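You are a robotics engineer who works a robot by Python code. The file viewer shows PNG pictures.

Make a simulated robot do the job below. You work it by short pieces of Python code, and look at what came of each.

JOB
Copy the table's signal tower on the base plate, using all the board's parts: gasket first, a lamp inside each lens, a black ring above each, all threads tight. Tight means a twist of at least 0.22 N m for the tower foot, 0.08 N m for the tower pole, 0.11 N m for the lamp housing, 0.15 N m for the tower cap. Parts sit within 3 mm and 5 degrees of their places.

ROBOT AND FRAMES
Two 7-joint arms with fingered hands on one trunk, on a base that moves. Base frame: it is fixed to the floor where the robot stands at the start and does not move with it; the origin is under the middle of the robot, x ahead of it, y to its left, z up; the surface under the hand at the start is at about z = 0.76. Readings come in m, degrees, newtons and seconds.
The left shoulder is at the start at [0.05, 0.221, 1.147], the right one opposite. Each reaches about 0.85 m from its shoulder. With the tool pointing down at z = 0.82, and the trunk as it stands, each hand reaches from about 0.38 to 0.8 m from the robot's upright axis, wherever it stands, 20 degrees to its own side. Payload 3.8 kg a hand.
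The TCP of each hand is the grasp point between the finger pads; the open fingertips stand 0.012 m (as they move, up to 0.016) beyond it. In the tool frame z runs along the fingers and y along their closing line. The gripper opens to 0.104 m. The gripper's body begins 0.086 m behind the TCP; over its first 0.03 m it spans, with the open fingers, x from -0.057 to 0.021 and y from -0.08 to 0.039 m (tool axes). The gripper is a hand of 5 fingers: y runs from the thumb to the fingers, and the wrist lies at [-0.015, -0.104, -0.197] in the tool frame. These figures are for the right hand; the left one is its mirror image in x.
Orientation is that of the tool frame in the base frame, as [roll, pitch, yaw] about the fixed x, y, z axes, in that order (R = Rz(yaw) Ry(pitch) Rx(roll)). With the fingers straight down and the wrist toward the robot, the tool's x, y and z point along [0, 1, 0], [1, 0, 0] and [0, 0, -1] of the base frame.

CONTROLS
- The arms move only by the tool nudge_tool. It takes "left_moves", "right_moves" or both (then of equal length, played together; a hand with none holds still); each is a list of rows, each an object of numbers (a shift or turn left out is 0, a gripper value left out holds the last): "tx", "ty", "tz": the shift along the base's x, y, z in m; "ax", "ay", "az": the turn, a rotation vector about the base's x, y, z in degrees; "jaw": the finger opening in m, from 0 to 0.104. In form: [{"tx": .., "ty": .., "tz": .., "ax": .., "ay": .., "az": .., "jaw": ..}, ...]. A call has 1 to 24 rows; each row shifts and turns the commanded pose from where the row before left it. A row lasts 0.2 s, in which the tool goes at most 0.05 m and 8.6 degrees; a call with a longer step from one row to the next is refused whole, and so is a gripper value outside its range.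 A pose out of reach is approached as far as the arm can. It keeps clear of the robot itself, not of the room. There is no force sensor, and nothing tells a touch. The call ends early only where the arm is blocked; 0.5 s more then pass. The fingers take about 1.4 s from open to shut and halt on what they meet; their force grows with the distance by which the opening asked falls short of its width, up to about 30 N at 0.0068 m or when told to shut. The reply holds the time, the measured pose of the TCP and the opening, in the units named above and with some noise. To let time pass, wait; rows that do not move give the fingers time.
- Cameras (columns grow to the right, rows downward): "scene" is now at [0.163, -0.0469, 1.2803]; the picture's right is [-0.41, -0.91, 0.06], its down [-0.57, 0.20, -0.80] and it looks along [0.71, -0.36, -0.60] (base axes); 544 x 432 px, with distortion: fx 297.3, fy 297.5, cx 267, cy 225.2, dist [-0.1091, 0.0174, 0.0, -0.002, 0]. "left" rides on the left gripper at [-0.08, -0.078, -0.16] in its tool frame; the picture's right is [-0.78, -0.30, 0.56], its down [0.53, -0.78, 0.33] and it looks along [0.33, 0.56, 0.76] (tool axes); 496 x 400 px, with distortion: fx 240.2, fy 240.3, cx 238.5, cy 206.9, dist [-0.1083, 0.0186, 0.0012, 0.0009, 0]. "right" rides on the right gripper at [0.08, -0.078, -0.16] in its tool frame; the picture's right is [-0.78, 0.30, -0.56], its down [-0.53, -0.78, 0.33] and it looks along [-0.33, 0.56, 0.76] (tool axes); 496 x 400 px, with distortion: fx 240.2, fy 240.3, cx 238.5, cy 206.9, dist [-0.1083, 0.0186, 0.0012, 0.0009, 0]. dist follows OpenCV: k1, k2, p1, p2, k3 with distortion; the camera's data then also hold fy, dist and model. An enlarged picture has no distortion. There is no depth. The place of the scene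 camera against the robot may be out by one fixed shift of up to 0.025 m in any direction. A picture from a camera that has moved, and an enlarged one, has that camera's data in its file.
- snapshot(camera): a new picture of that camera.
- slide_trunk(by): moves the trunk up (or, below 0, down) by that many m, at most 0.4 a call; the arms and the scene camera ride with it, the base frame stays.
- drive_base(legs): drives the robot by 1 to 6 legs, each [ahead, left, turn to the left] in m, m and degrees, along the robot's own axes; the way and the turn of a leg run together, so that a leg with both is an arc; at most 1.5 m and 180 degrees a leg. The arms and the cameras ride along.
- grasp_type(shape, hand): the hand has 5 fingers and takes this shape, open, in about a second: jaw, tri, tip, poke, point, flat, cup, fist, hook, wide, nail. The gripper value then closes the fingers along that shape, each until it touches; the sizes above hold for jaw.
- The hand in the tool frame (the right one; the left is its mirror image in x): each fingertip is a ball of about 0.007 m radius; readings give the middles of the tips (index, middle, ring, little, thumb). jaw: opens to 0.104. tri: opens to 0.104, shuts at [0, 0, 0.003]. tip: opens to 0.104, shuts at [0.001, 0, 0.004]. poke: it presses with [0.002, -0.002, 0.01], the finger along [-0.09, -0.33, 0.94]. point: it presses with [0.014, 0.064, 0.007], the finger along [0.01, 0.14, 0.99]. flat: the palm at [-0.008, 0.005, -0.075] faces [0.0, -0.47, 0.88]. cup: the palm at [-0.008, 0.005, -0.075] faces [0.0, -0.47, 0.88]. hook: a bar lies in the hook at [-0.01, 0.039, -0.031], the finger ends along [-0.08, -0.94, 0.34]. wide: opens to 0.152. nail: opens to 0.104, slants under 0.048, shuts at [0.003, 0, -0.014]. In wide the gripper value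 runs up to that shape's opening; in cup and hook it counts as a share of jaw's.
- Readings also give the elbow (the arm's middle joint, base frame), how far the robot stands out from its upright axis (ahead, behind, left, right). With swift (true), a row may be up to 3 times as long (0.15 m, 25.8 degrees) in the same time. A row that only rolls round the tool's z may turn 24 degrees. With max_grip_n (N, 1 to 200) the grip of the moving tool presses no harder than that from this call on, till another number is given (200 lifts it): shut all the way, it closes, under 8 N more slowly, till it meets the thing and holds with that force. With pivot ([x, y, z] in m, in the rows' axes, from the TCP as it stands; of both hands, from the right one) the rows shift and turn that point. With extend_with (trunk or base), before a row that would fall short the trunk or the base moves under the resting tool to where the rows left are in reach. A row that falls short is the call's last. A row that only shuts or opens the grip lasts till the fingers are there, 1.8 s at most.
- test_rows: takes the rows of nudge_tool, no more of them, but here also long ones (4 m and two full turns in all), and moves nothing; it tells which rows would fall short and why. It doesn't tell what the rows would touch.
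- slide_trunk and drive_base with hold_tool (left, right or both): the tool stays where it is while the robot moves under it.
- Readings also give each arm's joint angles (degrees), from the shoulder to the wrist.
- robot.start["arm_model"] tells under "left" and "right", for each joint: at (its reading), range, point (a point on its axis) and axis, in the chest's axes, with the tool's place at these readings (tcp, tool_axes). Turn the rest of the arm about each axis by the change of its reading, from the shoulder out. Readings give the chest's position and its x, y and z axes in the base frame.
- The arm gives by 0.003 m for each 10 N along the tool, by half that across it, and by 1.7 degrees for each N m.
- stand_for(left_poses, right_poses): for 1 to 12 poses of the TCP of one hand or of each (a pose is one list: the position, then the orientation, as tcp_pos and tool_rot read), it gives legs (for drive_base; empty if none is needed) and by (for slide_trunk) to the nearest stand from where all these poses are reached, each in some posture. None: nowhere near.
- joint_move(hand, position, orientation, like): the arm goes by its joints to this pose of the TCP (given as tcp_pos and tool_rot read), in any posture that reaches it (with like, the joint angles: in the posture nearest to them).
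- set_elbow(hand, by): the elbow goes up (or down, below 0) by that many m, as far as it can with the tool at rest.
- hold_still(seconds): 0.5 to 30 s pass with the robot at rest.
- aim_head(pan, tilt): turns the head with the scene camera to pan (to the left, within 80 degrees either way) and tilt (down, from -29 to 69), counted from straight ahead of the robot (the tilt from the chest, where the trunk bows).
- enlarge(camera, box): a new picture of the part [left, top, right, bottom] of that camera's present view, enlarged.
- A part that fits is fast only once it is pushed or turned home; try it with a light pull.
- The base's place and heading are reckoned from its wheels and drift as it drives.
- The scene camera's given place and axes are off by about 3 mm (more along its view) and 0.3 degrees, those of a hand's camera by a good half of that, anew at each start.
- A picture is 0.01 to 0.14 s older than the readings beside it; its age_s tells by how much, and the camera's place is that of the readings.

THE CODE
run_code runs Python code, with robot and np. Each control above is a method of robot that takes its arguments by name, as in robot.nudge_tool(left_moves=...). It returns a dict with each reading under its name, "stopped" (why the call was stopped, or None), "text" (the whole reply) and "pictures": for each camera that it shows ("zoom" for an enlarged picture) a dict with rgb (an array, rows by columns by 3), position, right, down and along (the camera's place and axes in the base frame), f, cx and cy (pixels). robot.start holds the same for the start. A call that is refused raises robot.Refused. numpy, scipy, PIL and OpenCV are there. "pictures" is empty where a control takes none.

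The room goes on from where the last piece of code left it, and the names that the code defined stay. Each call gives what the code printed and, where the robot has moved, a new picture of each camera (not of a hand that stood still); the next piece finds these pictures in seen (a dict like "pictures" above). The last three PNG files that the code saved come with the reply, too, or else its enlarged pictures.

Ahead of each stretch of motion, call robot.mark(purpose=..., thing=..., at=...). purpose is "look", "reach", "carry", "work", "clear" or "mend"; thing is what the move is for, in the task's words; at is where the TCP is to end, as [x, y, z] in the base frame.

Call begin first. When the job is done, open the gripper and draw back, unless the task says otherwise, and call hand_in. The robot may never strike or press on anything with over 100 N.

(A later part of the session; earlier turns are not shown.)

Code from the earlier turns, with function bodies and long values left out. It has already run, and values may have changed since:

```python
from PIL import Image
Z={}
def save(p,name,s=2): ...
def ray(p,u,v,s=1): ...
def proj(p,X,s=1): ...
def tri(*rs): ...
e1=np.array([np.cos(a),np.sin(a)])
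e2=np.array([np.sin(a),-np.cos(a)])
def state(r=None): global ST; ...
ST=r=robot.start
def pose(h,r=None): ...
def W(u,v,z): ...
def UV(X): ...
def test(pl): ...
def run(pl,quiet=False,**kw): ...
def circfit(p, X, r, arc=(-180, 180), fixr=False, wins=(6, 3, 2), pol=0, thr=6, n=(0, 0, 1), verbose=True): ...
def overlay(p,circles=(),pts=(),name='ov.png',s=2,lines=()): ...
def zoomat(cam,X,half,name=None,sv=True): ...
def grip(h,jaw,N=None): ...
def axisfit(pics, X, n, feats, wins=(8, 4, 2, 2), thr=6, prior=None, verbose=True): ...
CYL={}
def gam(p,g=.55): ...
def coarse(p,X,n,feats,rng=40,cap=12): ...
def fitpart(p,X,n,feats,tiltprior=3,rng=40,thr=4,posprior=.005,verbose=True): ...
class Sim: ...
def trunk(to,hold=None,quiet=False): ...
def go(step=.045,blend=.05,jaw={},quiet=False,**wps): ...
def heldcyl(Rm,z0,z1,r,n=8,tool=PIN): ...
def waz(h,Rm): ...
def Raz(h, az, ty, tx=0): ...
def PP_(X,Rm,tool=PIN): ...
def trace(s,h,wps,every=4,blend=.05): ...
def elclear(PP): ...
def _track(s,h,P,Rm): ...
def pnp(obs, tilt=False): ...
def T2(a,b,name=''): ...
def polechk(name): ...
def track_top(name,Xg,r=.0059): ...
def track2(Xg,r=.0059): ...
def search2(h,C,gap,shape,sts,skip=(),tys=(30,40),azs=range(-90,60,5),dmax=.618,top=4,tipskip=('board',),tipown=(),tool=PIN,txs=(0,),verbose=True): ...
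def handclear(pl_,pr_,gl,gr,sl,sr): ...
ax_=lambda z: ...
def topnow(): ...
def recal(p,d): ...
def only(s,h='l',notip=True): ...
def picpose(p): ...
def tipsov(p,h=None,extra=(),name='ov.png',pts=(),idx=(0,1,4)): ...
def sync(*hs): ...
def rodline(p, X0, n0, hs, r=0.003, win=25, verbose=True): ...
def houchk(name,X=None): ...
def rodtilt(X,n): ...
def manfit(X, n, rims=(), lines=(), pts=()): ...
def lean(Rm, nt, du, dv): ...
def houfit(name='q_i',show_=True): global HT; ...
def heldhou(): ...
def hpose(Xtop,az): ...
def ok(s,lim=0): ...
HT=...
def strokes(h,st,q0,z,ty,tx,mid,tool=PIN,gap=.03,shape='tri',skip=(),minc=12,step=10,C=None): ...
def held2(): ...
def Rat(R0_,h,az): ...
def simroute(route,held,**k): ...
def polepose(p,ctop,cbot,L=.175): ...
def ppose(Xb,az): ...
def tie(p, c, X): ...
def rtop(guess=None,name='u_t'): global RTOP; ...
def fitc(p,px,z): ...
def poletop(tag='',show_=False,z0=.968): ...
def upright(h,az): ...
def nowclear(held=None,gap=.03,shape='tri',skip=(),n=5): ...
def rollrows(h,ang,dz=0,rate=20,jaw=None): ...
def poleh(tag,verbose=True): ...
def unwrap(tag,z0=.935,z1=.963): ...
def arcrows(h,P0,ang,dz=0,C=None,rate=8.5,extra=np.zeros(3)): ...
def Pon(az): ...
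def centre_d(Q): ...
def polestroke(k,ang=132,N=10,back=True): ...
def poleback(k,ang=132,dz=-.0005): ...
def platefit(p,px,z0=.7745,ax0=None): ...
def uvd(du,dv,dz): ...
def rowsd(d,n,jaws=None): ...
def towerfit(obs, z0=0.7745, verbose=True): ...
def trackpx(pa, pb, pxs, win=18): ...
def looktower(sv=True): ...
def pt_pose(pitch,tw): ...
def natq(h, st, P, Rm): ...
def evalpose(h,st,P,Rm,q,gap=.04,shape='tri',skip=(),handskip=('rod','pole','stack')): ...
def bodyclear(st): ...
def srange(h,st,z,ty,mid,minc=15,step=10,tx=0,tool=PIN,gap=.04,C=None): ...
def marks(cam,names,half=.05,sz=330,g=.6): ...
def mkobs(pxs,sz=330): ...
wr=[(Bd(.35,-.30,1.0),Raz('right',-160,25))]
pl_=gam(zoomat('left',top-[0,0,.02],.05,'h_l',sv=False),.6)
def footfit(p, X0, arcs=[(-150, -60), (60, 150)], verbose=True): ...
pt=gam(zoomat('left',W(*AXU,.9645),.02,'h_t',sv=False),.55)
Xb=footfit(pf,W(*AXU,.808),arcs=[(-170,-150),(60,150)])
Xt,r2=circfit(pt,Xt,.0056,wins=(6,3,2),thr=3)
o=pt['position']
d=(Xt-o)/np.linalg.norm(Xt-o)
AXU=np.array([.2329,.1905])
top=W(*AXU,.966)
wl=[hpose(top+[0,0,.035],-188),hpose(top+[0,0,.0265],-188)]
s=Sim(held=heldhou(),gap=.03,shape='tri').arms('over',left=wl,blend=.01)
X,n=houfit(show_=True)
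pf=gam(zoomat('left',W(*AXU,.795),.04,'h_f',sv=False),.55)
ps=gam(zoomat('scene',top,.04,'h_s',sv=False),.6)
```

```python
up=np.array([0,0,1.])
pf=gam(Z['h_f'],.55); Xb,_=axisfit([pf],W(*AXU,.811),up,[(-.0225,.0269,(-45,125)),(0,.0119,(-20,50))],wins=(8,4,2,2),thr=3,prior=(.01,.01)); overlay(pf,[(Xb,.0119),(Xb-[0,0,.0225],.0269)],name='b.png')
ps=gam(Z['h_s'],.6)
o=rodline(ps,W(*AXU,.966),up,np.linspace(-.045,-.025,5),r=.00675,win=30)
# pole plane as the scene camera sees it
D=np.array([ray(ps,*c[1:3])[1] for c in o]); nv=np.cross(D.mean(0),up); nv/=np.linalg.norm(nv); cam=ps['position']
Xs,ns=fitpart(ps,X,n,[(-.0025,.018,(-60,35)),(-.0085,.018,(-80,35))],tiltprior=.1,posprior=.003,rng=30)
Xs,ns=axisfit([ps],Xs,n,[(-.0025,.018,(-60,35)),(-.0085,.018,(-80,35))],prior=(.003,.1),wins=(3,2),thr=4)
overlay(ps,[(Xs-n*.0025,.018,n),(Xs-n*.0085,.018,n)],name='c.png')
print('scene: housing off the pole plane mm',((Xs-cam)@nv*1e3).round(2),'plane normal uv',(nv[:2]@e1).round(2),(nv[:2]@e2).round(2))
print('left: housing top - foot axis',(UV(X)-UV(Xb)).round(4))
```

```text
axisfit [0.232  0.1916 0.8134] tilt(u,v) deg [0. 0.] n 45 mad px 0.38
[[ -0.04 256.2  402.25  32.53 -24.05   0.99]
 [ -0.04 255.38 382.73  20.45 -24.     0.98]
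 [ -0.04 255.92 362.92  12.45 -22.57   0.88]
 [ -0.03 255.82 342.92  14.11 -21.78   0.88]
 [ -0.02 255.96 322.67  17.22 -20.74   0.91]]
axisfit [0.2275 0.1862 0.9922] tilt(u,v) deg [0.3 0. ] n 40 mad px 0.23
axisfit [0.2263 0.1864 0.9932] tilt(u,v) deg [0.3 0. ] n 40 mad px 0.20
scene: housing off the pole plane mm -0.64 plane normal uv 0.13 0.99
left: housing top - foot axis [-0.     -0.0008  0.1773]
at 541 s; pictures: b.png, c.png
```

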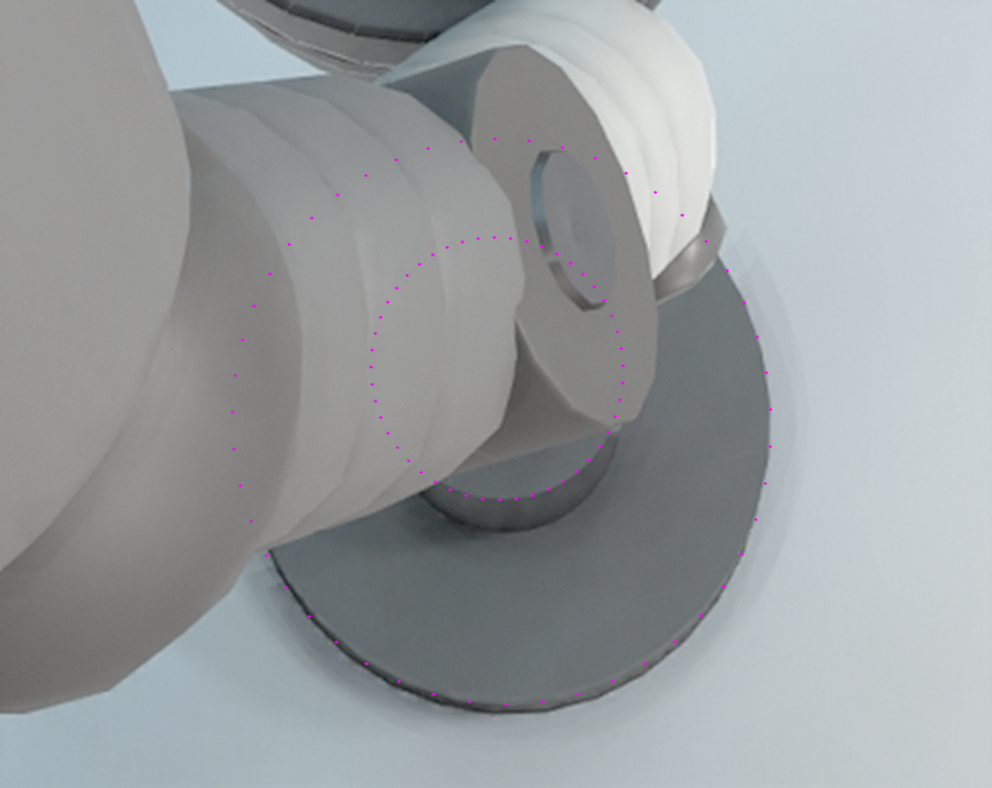

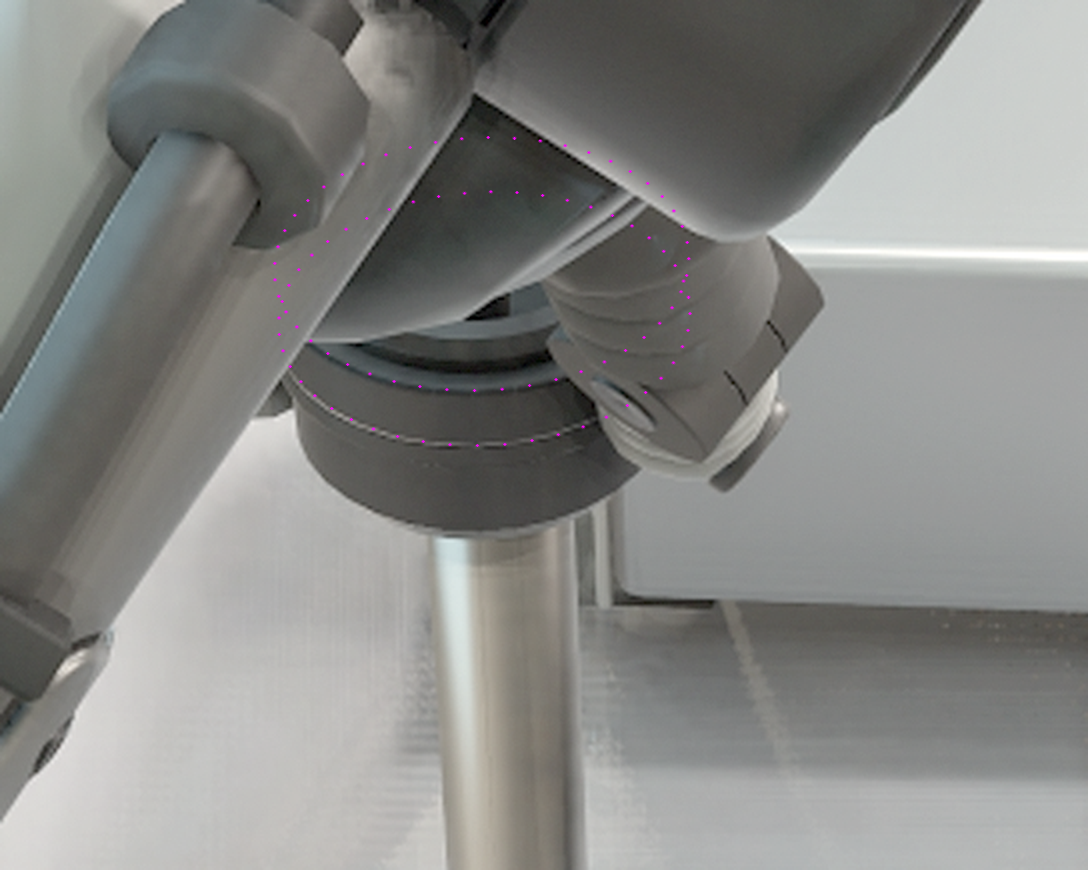

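```python
def houstep(d,n=2):
    r=robot.nudge_tool(left_moves=rowsd(d,n)); state(r); sync('left'); X,n_=houfit(show_=True); print('   top',UV(X),'hand',UV(pose('left')[0]),ST['left_finger_gap'])
    ps=gam(zoomat('scene',top,.04,'h_s',sv=False),.6); save(ps,'c.png')
    try: Xs,ns=fitpart(ps,X+uvd(-.002,-.004,0),n_,[(-.0025,.018,(-60,35)),(-.0085,.018,(-80,35))],tiltprior=.1,posprior=.002,rng=30,verbose=False); print('   scene px',proj(ps,Xs,2)[0].round(0),UV(Xs))
    except Exception as e: print(e)
    return X,n_
robot.nudge_tool(left_moves=rowsd(uvd(.0004,.0008,0),1)) and None
X,n=houstep(uvd(0,0,-.004))
```

```text
t 542.2 score 22 top [-7.2 -2.3 -7.7] rel tilt 30.9 -2.7 lean [ 0.7 -1. ] tip heights [-10.  -18.8 -11.1] rod px [-2.2 -0.9 -0.9 -0.9 -1.  -1. ]
   top [0.2326 0.1915 0.9877] hand [0.2315 0.189  0.9772] 0.0283
   scene px [472. 262.] [0.2262 0.186  0.9907]
at 542 s; pictures: scene, left, a.png, c.png
```

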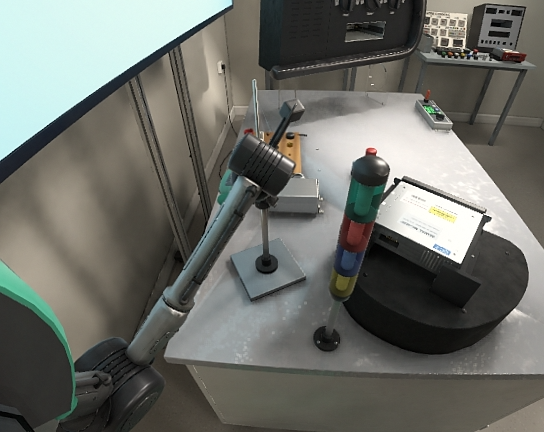

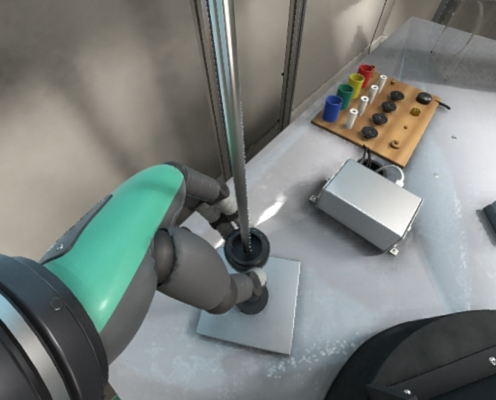

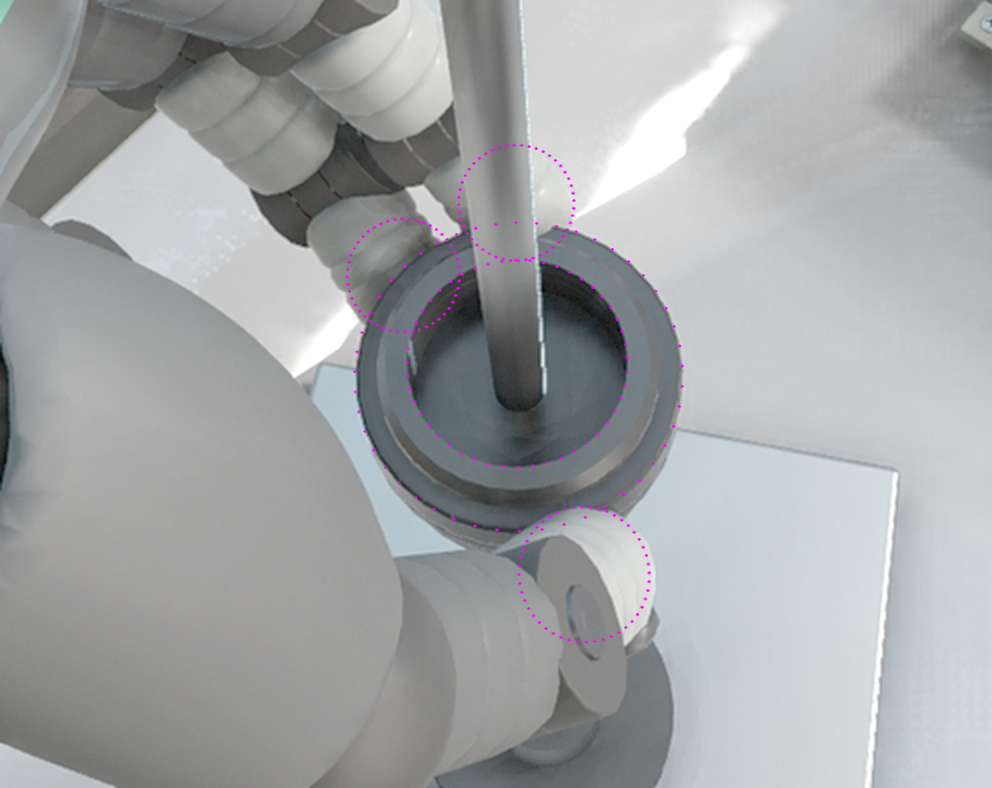

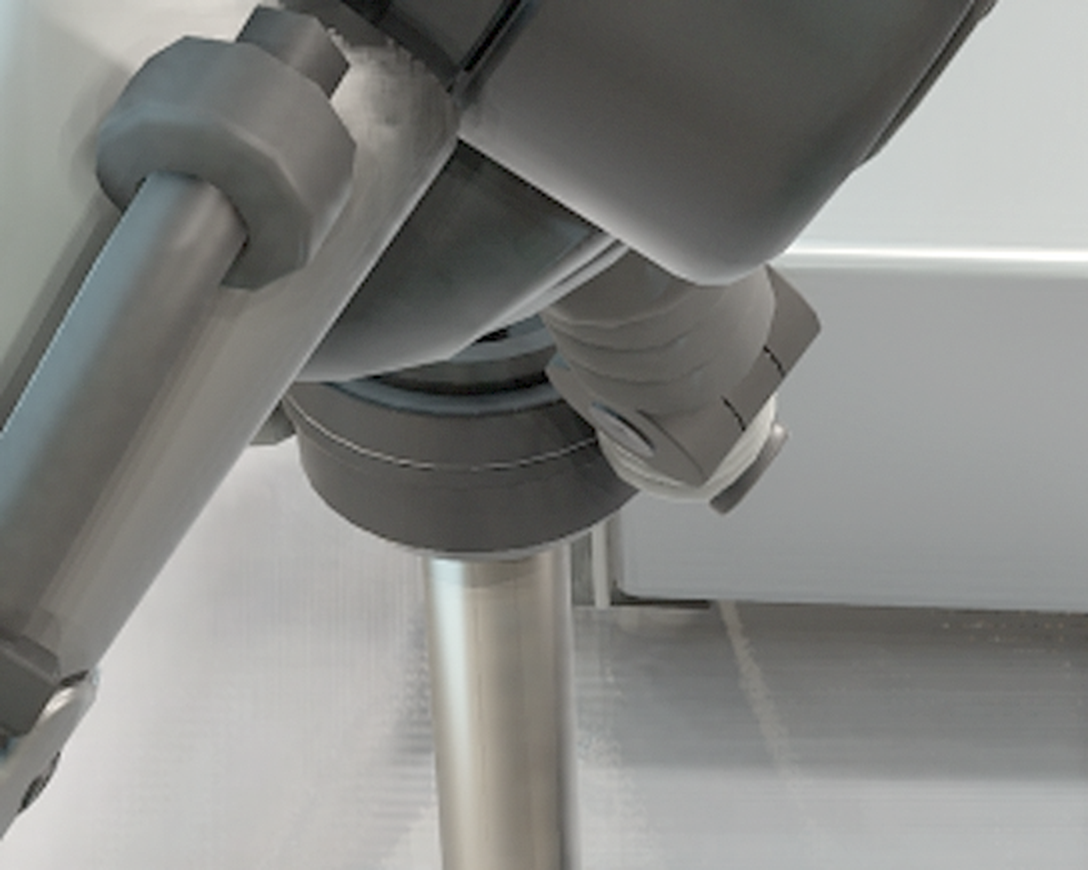

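```python
print(CYL['peg'])
M=W(.061,.3225,0)
p1=gam(zoomat('scene',M+[0,0,.78],.05,'mo1',sv=False),.55); p2=gam(zoomat('scene',M+[0,0,.95],.04,'mo2',sv=False),.55)
overlay(p1,pts=[M+[0,0,z] for z in np.arange(.76,.82,.01)],name='a.png'); overlay(p2,pts=[M+[0,0,z] for z in np.arange(.92,.99,.01)],name='b.png')
p3=gam(zoomat('scene',W(.915,.13,.78),.05,'mo3',sv=False),.55); save(p3,'c.png')
```

```text
(0.915, 0.1286, 0.0065, 0.772, 0.784)
at 542 s; pictures: a.png, b.png, c.png
```

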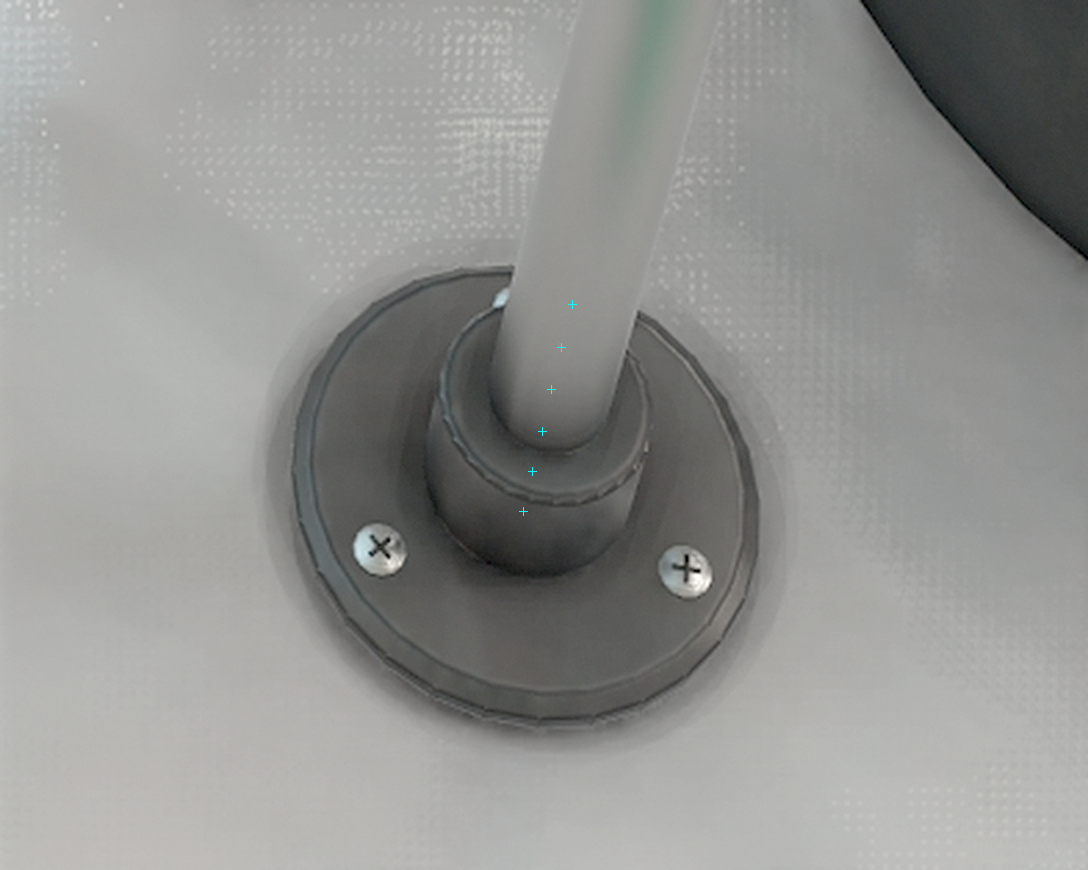

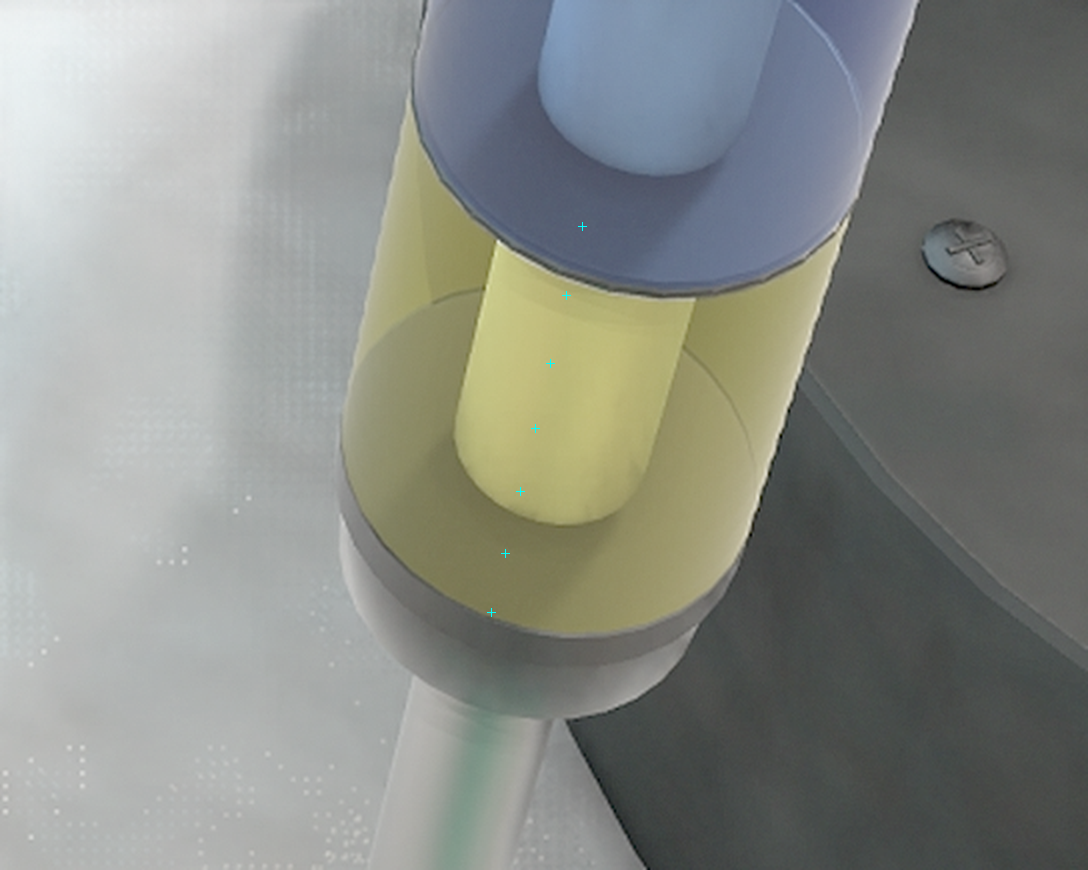

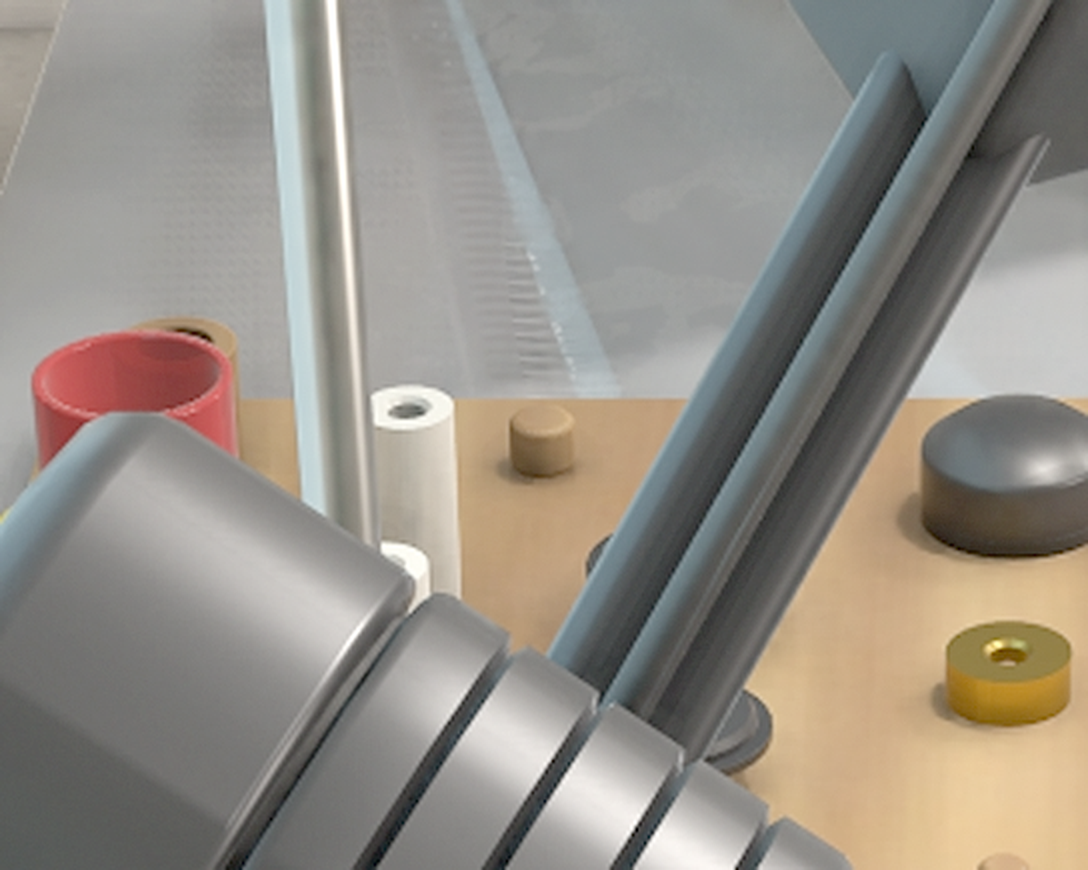

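```python
r=robot.nudge_tool(left_moves=rowsd(uvd(0,.0004,.0022),1)+rowsd(uvd(-.0003,.0009,0),1)); state(r)
X,n=houstep(uvd(0,0,-.004))
```

```text
t 543.7 score 23 top [-6.4 -2.4 -7.5] rel tilt 31.5 -4.1 lean [0.5 0.6] tip heights [-10.  -18.9 -12. ] rod px [-2.5 -1.1 -0.7 -0.6 -0.6 -0.1]
   top [0.2329 0.1937 0.9839] hand [0.2323 0.1914 0.974 ] 0.0283
   scene px [504. 283.] [0.2295 0.188  0.9859]
at 544 s; pictures: scene, a.png, c.png
```

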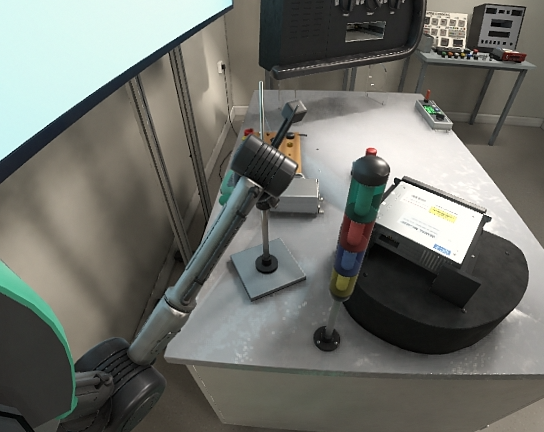

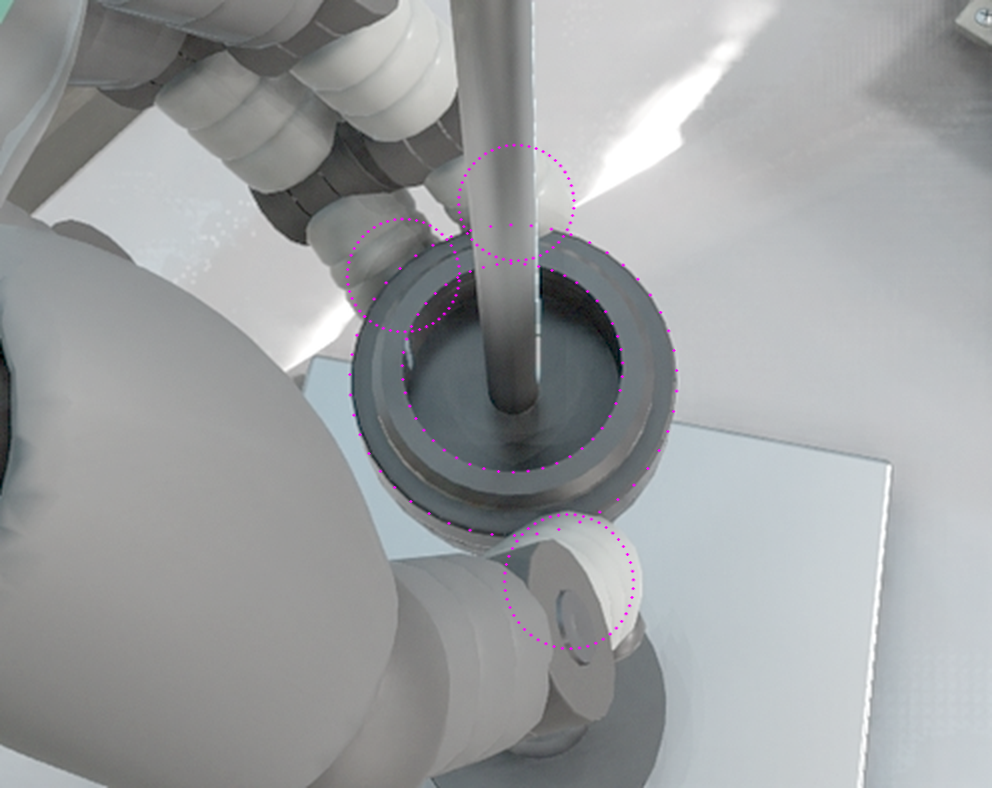

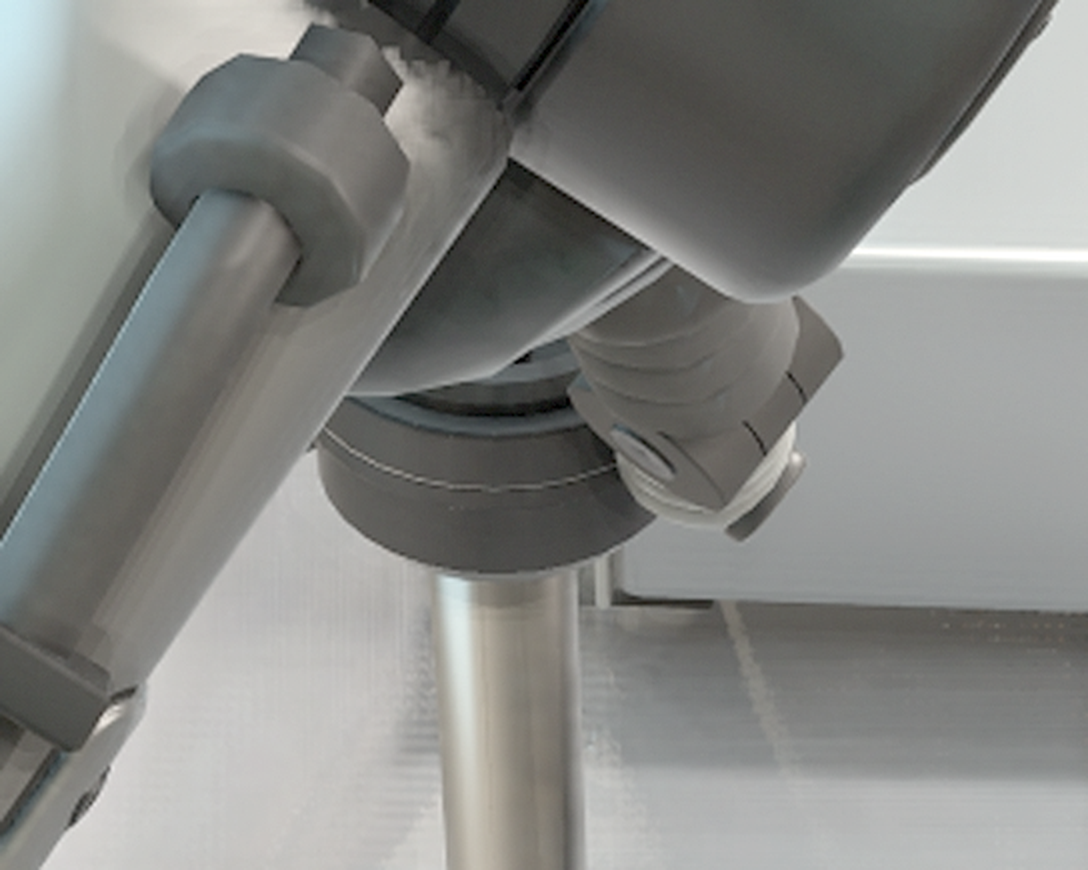

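```python
X,n=houstep(uvd(0,-.0004,-.005),3)
```

```text
t 544.4 score 18 top [-6.5 -2.3 -8.1] rel tilt 31.4 -3.3 lean [ 0.8 -0.4] tip heights [-10.2 -19.1 -12.1] rod px [-2.  -0.8 -0.9 -1.  -1.8 -1. ]
   top [0.2321 0.1922 0.9826] hand [0.2317 0.1901 0.9722] 0.0288
   scene px [498. 309.] [0.2291 0.1873 0.9832]
at 544 s; pictures: scene, left, a.png, c.png
```

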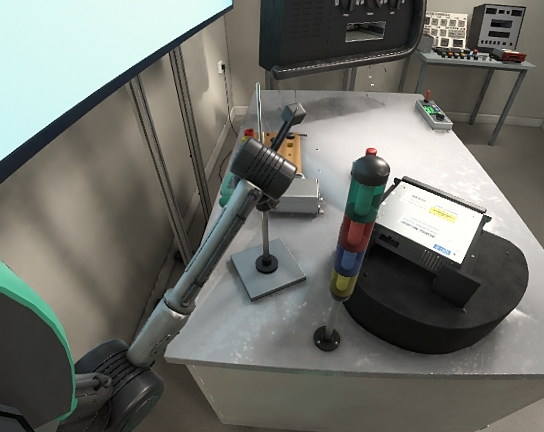

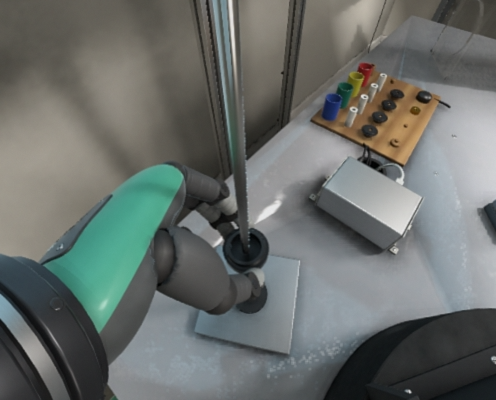

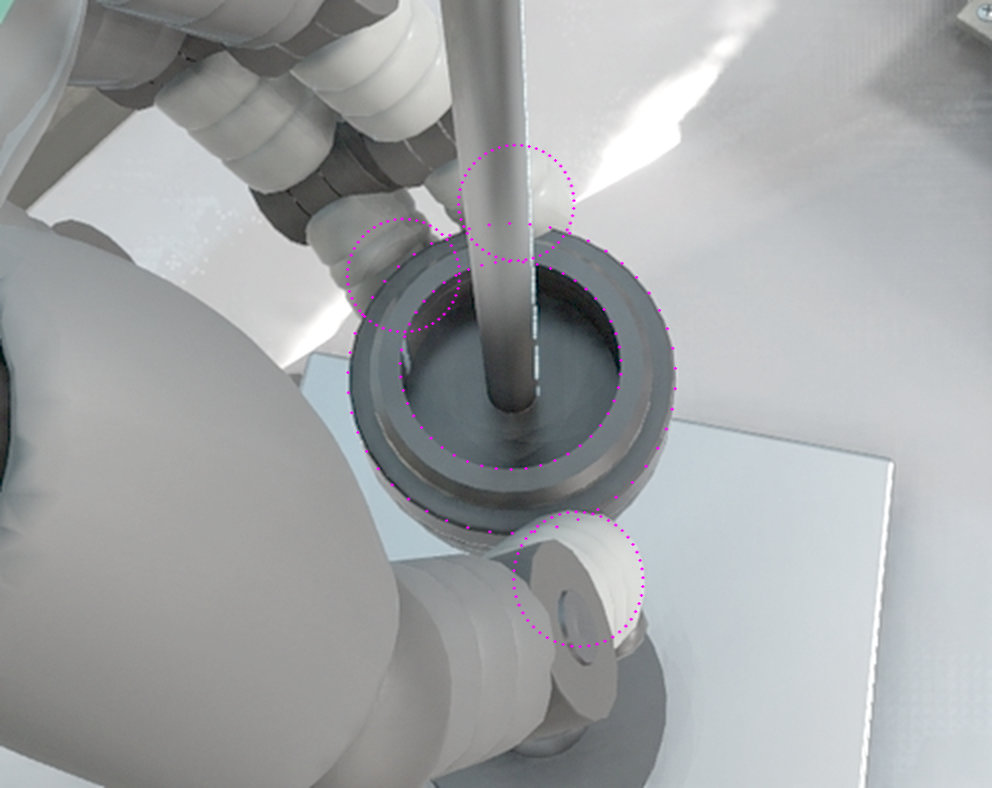

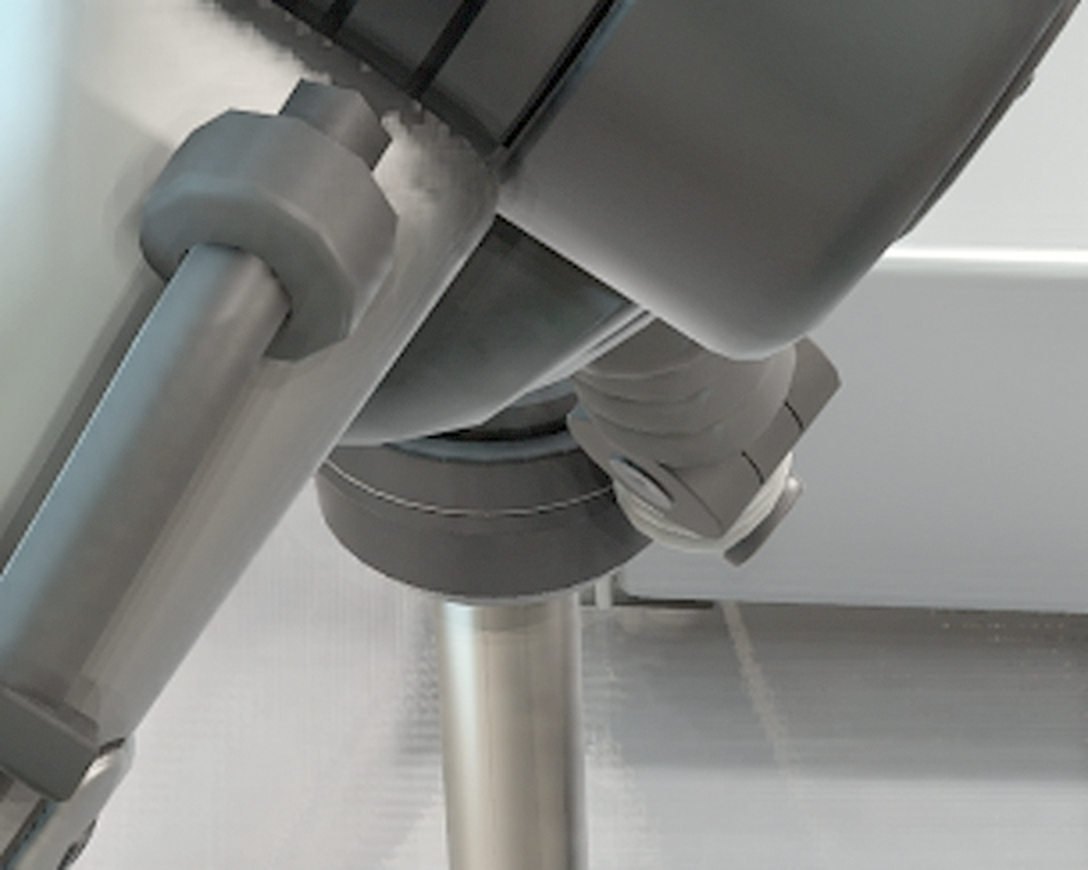

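```python
CYL['rod']=(*AXU,.003,.97,1.2)
P,Rm=pose('left'); Cax=P+Rm@(HT[0]-HT[1]*.012); print(UV(Cax),waz('left',Rm))
def towerscene(name='c.png'):
    p=gam(zoomat('scene',W(*AXU,.88),.13,'t_s',sv=False),.6); save(p,name); return p
robot.mark(purpose='work',thing='lamp housing',at=W(*AXU,.971).round(3).tolist())
pl=arcrows('left',P,-85,-.0004,Cax); print(test(pl)[:40]); s0=towerscene('b.png'); Z['t_s0']=Z['t_s']
run(pl); sync('left'); X,n=houfit(show_=True); print(UV(X),ST['left_fingertips']); towerscene(); nowclear(skip=('rod','pole'))
```

```text
[0.2319 0.1922 0.9706] 171.66879509496363
every row is in reach
left fingertips at
left uvz [0.2326 0.19   0.9717] rot [-175.2, 30.4, 33.0] gap 0.0292 q [17.2, 34.3, 8.8, 103.2, 59.8, -82.9, 15.9] elbow [-0.0777 -0.063   0.9981]
right uvz [-0.1515  0.6643  0.8747] rot [-179.7, -25.1, -6.8] gap 0.0395 q [-30.8, 10.6, 18.3, 139.7, 15.9, -64.2, 43.3] elbow [-0.5628  0.4558  0.9722]
t 547.0 base uv [-0.3428  0.2461] hd -58.5 chest [0.0954, 0.1815, 1.2299] pitch 3.7 trunk [-0.301, 0.156] out [0.562, 0.373, 0.455, 0.388] stopped None
t 547.0 score 25 top [-5.9 -3.  -8.7] rel tilt 30.7 -3.4 lean [0.5 0.4] tip heights [-10.8 -19.6 -12.2] rod px [-5.1 -0.  -0.1 -0.1 -0.   0.3]
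[0.2308 0.1904 0.9817] [[-0.009, 0.0195, 0.0042], [0.0094, 0.0202, 0.0035], [0.0254, -0.0045, -0.0656], [0.0371, -0.0054, -0.0713], [0.0001, -0.0229, 0.0034]]
[(41.3, 'screen', 'l', 'upper'), (59.9, 'cab', '', 'base'), (76.7, 'bench', 'r', 'elbow'), (123.8, 'turn', 'l', 'index'), (142.6, 'newfoot', 'l', 'tip')]
at 547 s; pictures: scene, left, b.png, a.png, c.png
```

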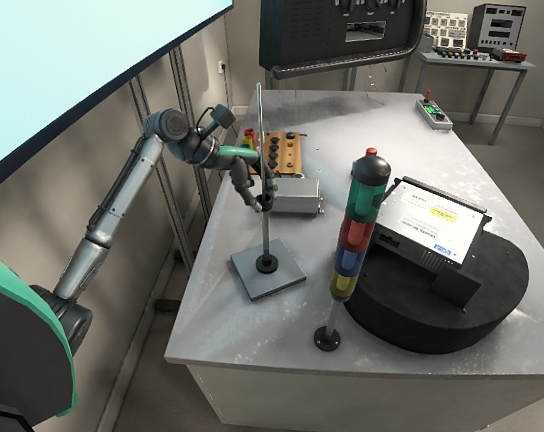

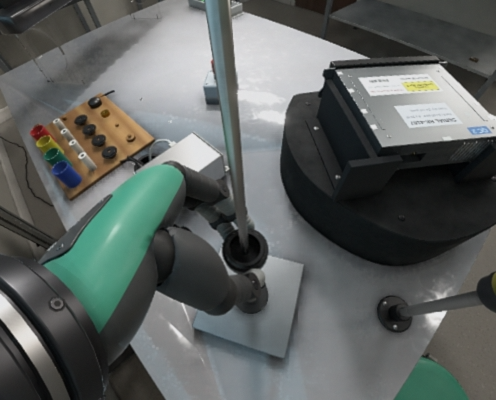

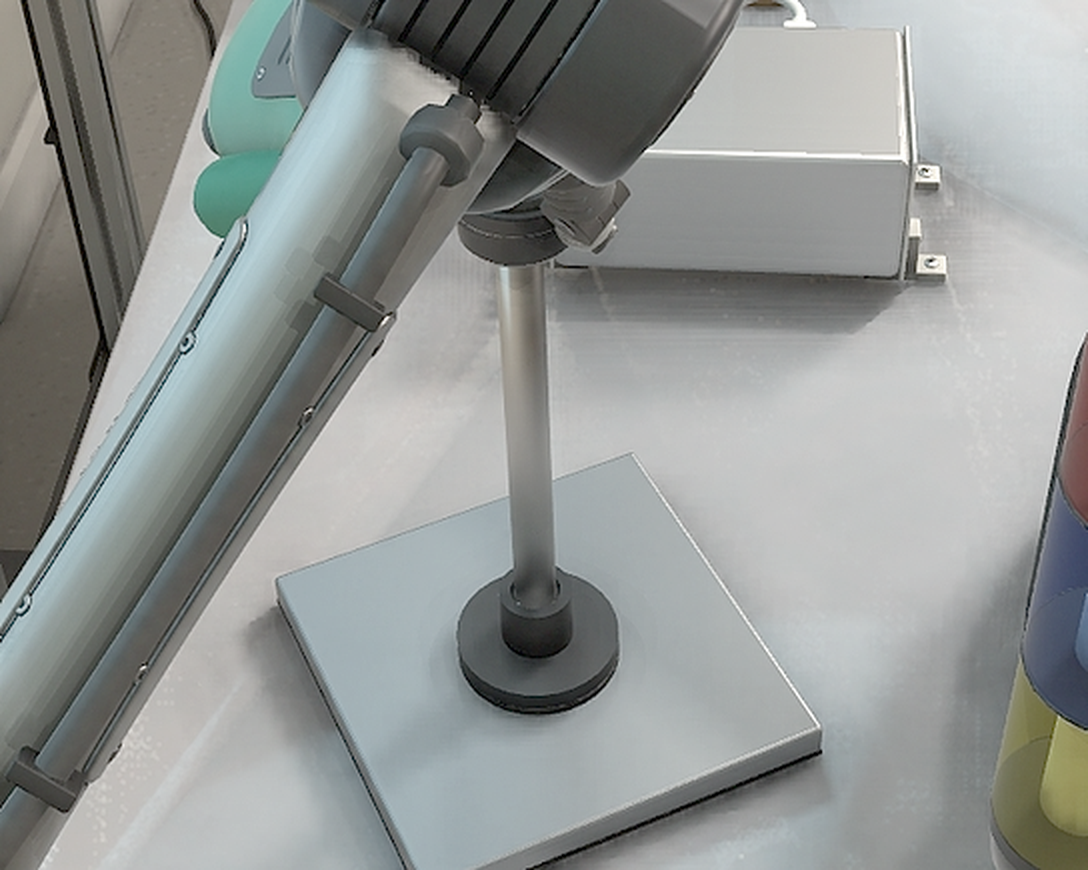

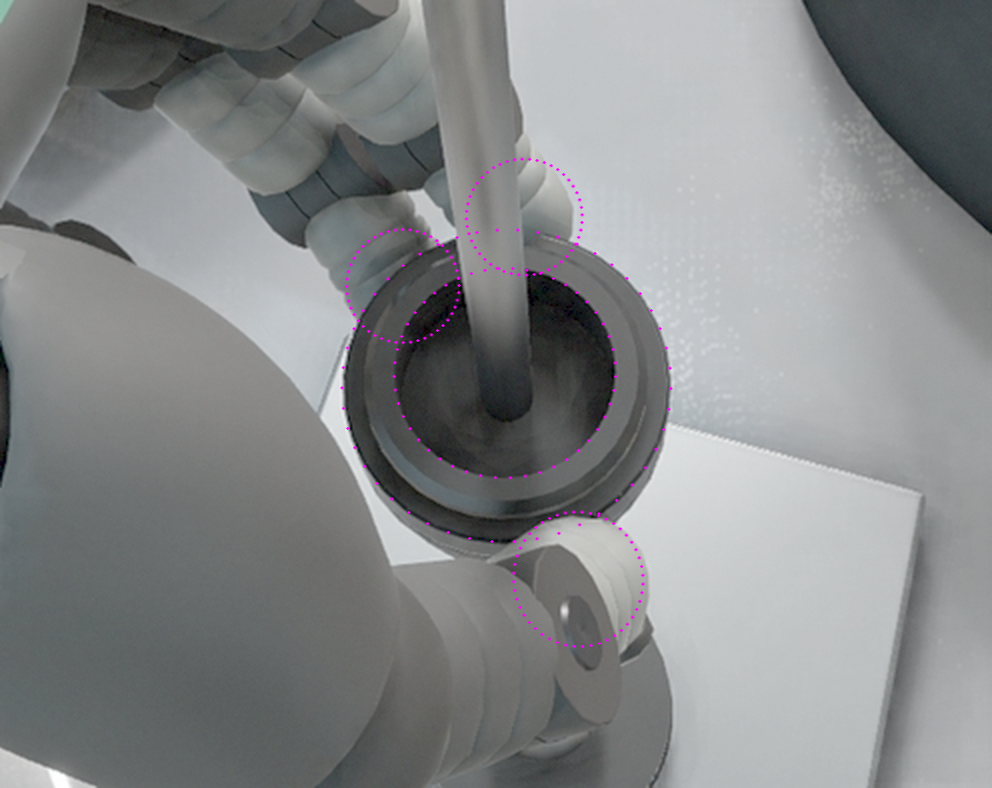

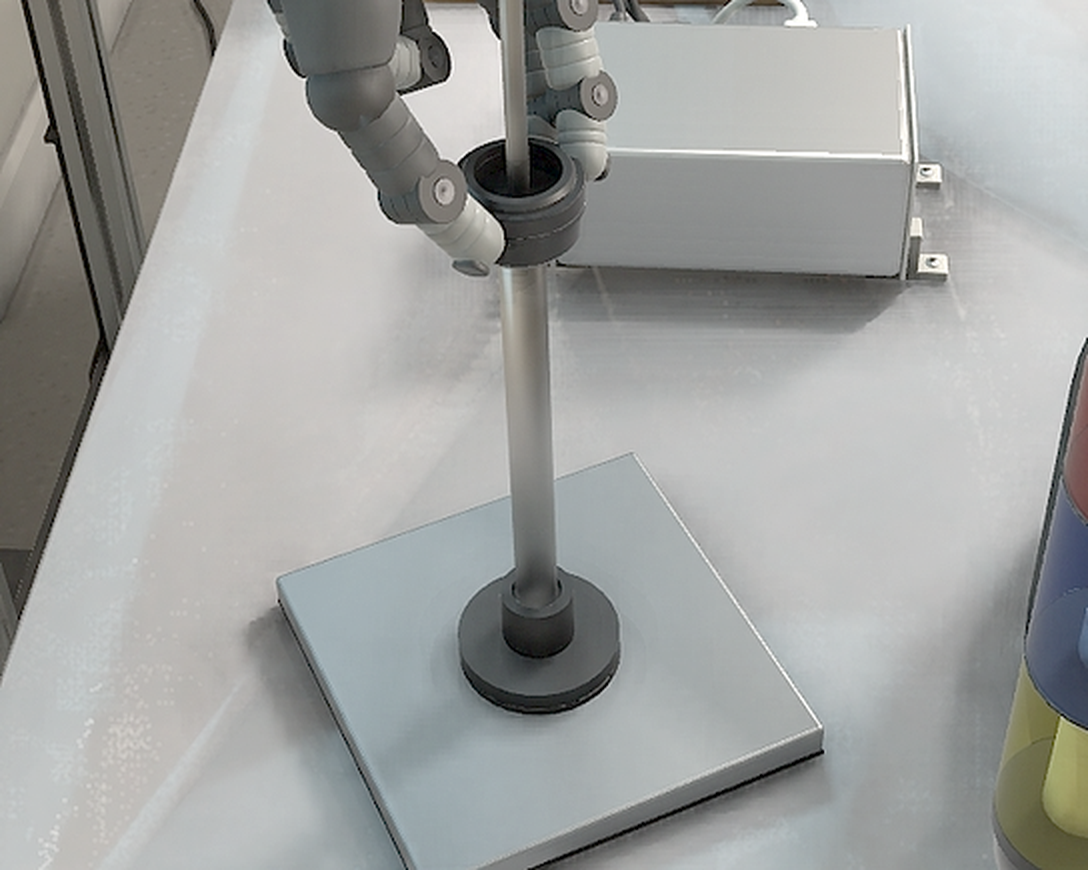

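```python
P,Rm=pose('left'); Cax=P+Rm@(np.array([-.0064,-.0024,-.0076])-HT[1]*.012); print(UV(Cax),waz('left',Rm))
pl=arcrows('left',P,-40,-.0002,Cax); print(test(pl))
run(pl); nowclear(skip=('rod','pole')); nowclear()
```

```text
[0.2307 0.1915 0.969 ] -103.53286933885158
every row is in reach
left fingertips at the last pose, as now bent (base frame): [[0.595, -0.127, 0.969], [0.61, -0.129, 0.96], [0.662, -0.117, 1.014], [0.675, -0.117, 1.012], [0.61, -0.086, 0.969]]
left uvz [0.2334 0.1918 0.9707] rot [-175.4, 30.6, -7.1] gap 0.0288 q [39.8, 35.2, -4.7, 74.0, 76.9, -100.0, -23.2] elbow [-0.0059 -0.028   1.0476]
right uvz [-0.1518  0.6629  0.8754] rot [-179.7, -25.1, -6.8] gap 0.0395 q [-30.8, 10.6, 18.3, 139.7, 15.9, -64.2, 43.3] elbow [-0.5628  0.4558  0.9722]
t 548.7 base uv [-0.3428  0.2461] hd -58.6 chest [0.0962, 0.1823, 1.229] pitch 3.7 trunk [-0.301, 0.156] out [0.586, 0.373, 0.488, 0.388] stopped None
[(45.0, 'screen', 'l', 'upper'), (59.6, 'cab', '', 'base'), (76.4, 'bench', 'r', 'elbow'), (103.9, 'turn', 'l', 'index'), (142.7, 'newfoot', 'l', 'tip')]
[(3.2, 'pole', 'l', 'tip'), (7.6, 'rod', 'l', 'tip'), (45.0, 'screen', 'l', 'upper'), (59.6, 'cab', '', 'base'), (76.4, 'bench', 'r', 'elbow')]
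at 549 s; pictures: scene, left
```

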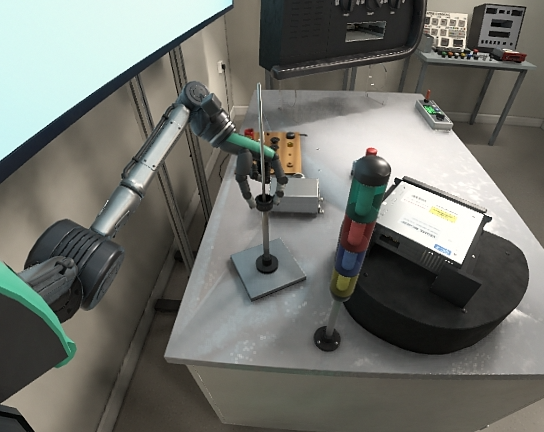

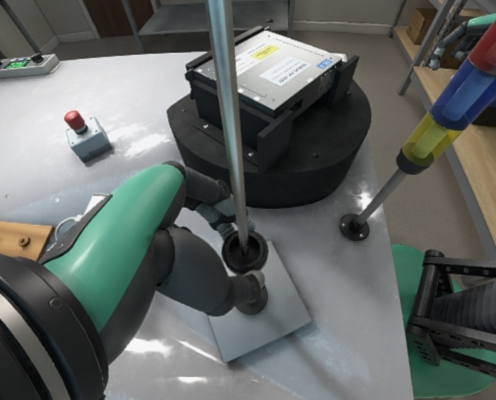

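```python
sync('left'); P,Rm=pose('left'); HC=np.array([-.0064,-.0024,-.0076])-HT[1]*.012; Cax=P+Rm@HC; print(UV(Cax),waz('left',Rm))
run(arcrows('left',P,-30,-.0002,Cax)); nowclear(skip=('rod','pole'),n=2); sync('left'); X,n=houfit(show_=False); print(UV(X))
def rodscene(name=None):
    # rod tip and boss in the scene camera
    p=gam(zoomat('scene',W(*AXU,1.19),.03,'rt',sv=False),.6); q=gam(zoomat('scene',W(*AXU,.97),.04,'hs',sv=False),.6)
    if name: save(p,'a.png'); save(q,'b.png')
    return p,q
p1,q1=rodscene()
grip('left',.052); sync('left'); X,n=houfit(show_=False); print(UV(X)); p2,q2=rodscene(); 
Image.fromarray(np.vstack([np.hstack([p1['rgb'],p2['rgb']]),np.hstack([q1['rgb'],q2['rgb']])])).save('a.png')
```

```text
[0.2326 0.1901 0.969 ] -63.60338911235775
left uvz [0.2339 0.1932 0.9706] rot [-175.4, 30.7, -37.1] gap 0.0285 q [60.2, 31.9, -24.9, 48.4, 81.8, -112.0, -52.0] elbow [0.0429 0.0187 1.1089]
right uvz [-0.1516  0.6631  0.8753] rot [-179.7, -25.1, -6.8] gap 0.0395 q [-30.5, 9.8, 18.4, 139.6, 15.8, -64.3, 42.5] elbow [-0.5602  0.45    0.9758]
t 550.0 base uv [-0.3428  0.2461] hd -58.5 chest [0.0962, 0.1822, 1.2294] pitch 3.7 trunk [-0.301, 0.156] out [0.625, 0.373, 0.469, 0.388] stopped None
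[(45.0, 'screen', 'l', 'elbow'), (59.9, 'cab', '', 'base')]
t 550.0 score 19 top [-5.8 -5.1 -9.2] rel tilt 31.1 -3.4 lean [-0.4  0.7] tip heights [-10.6 -20.4 -11.2] rod px [-0.   0.4 -0.1 -0.5 -0.6 -0.5]
[0.2335 0.1885 0.9807]
left gap 0.0521 tips [[-0.0088, 0.0324, 0.0027], [0.0087, 0.0333, 0.0042], [0.0, -0.0337, 0.0024]] None
t 551.5 score 14 top [ -5.4  -8.7 -10.6] rel tilt 30.9 -3.7 lean [-0.1  0.5] tip heights [-12.3 -22.6 -12.3] rod px [ 0.2 -2.3 -0.2 -0.1 -0.1  0. ]
[0.2343 0.1896 0.9831]
at 552 s; pictures: scene, left, a.png
```

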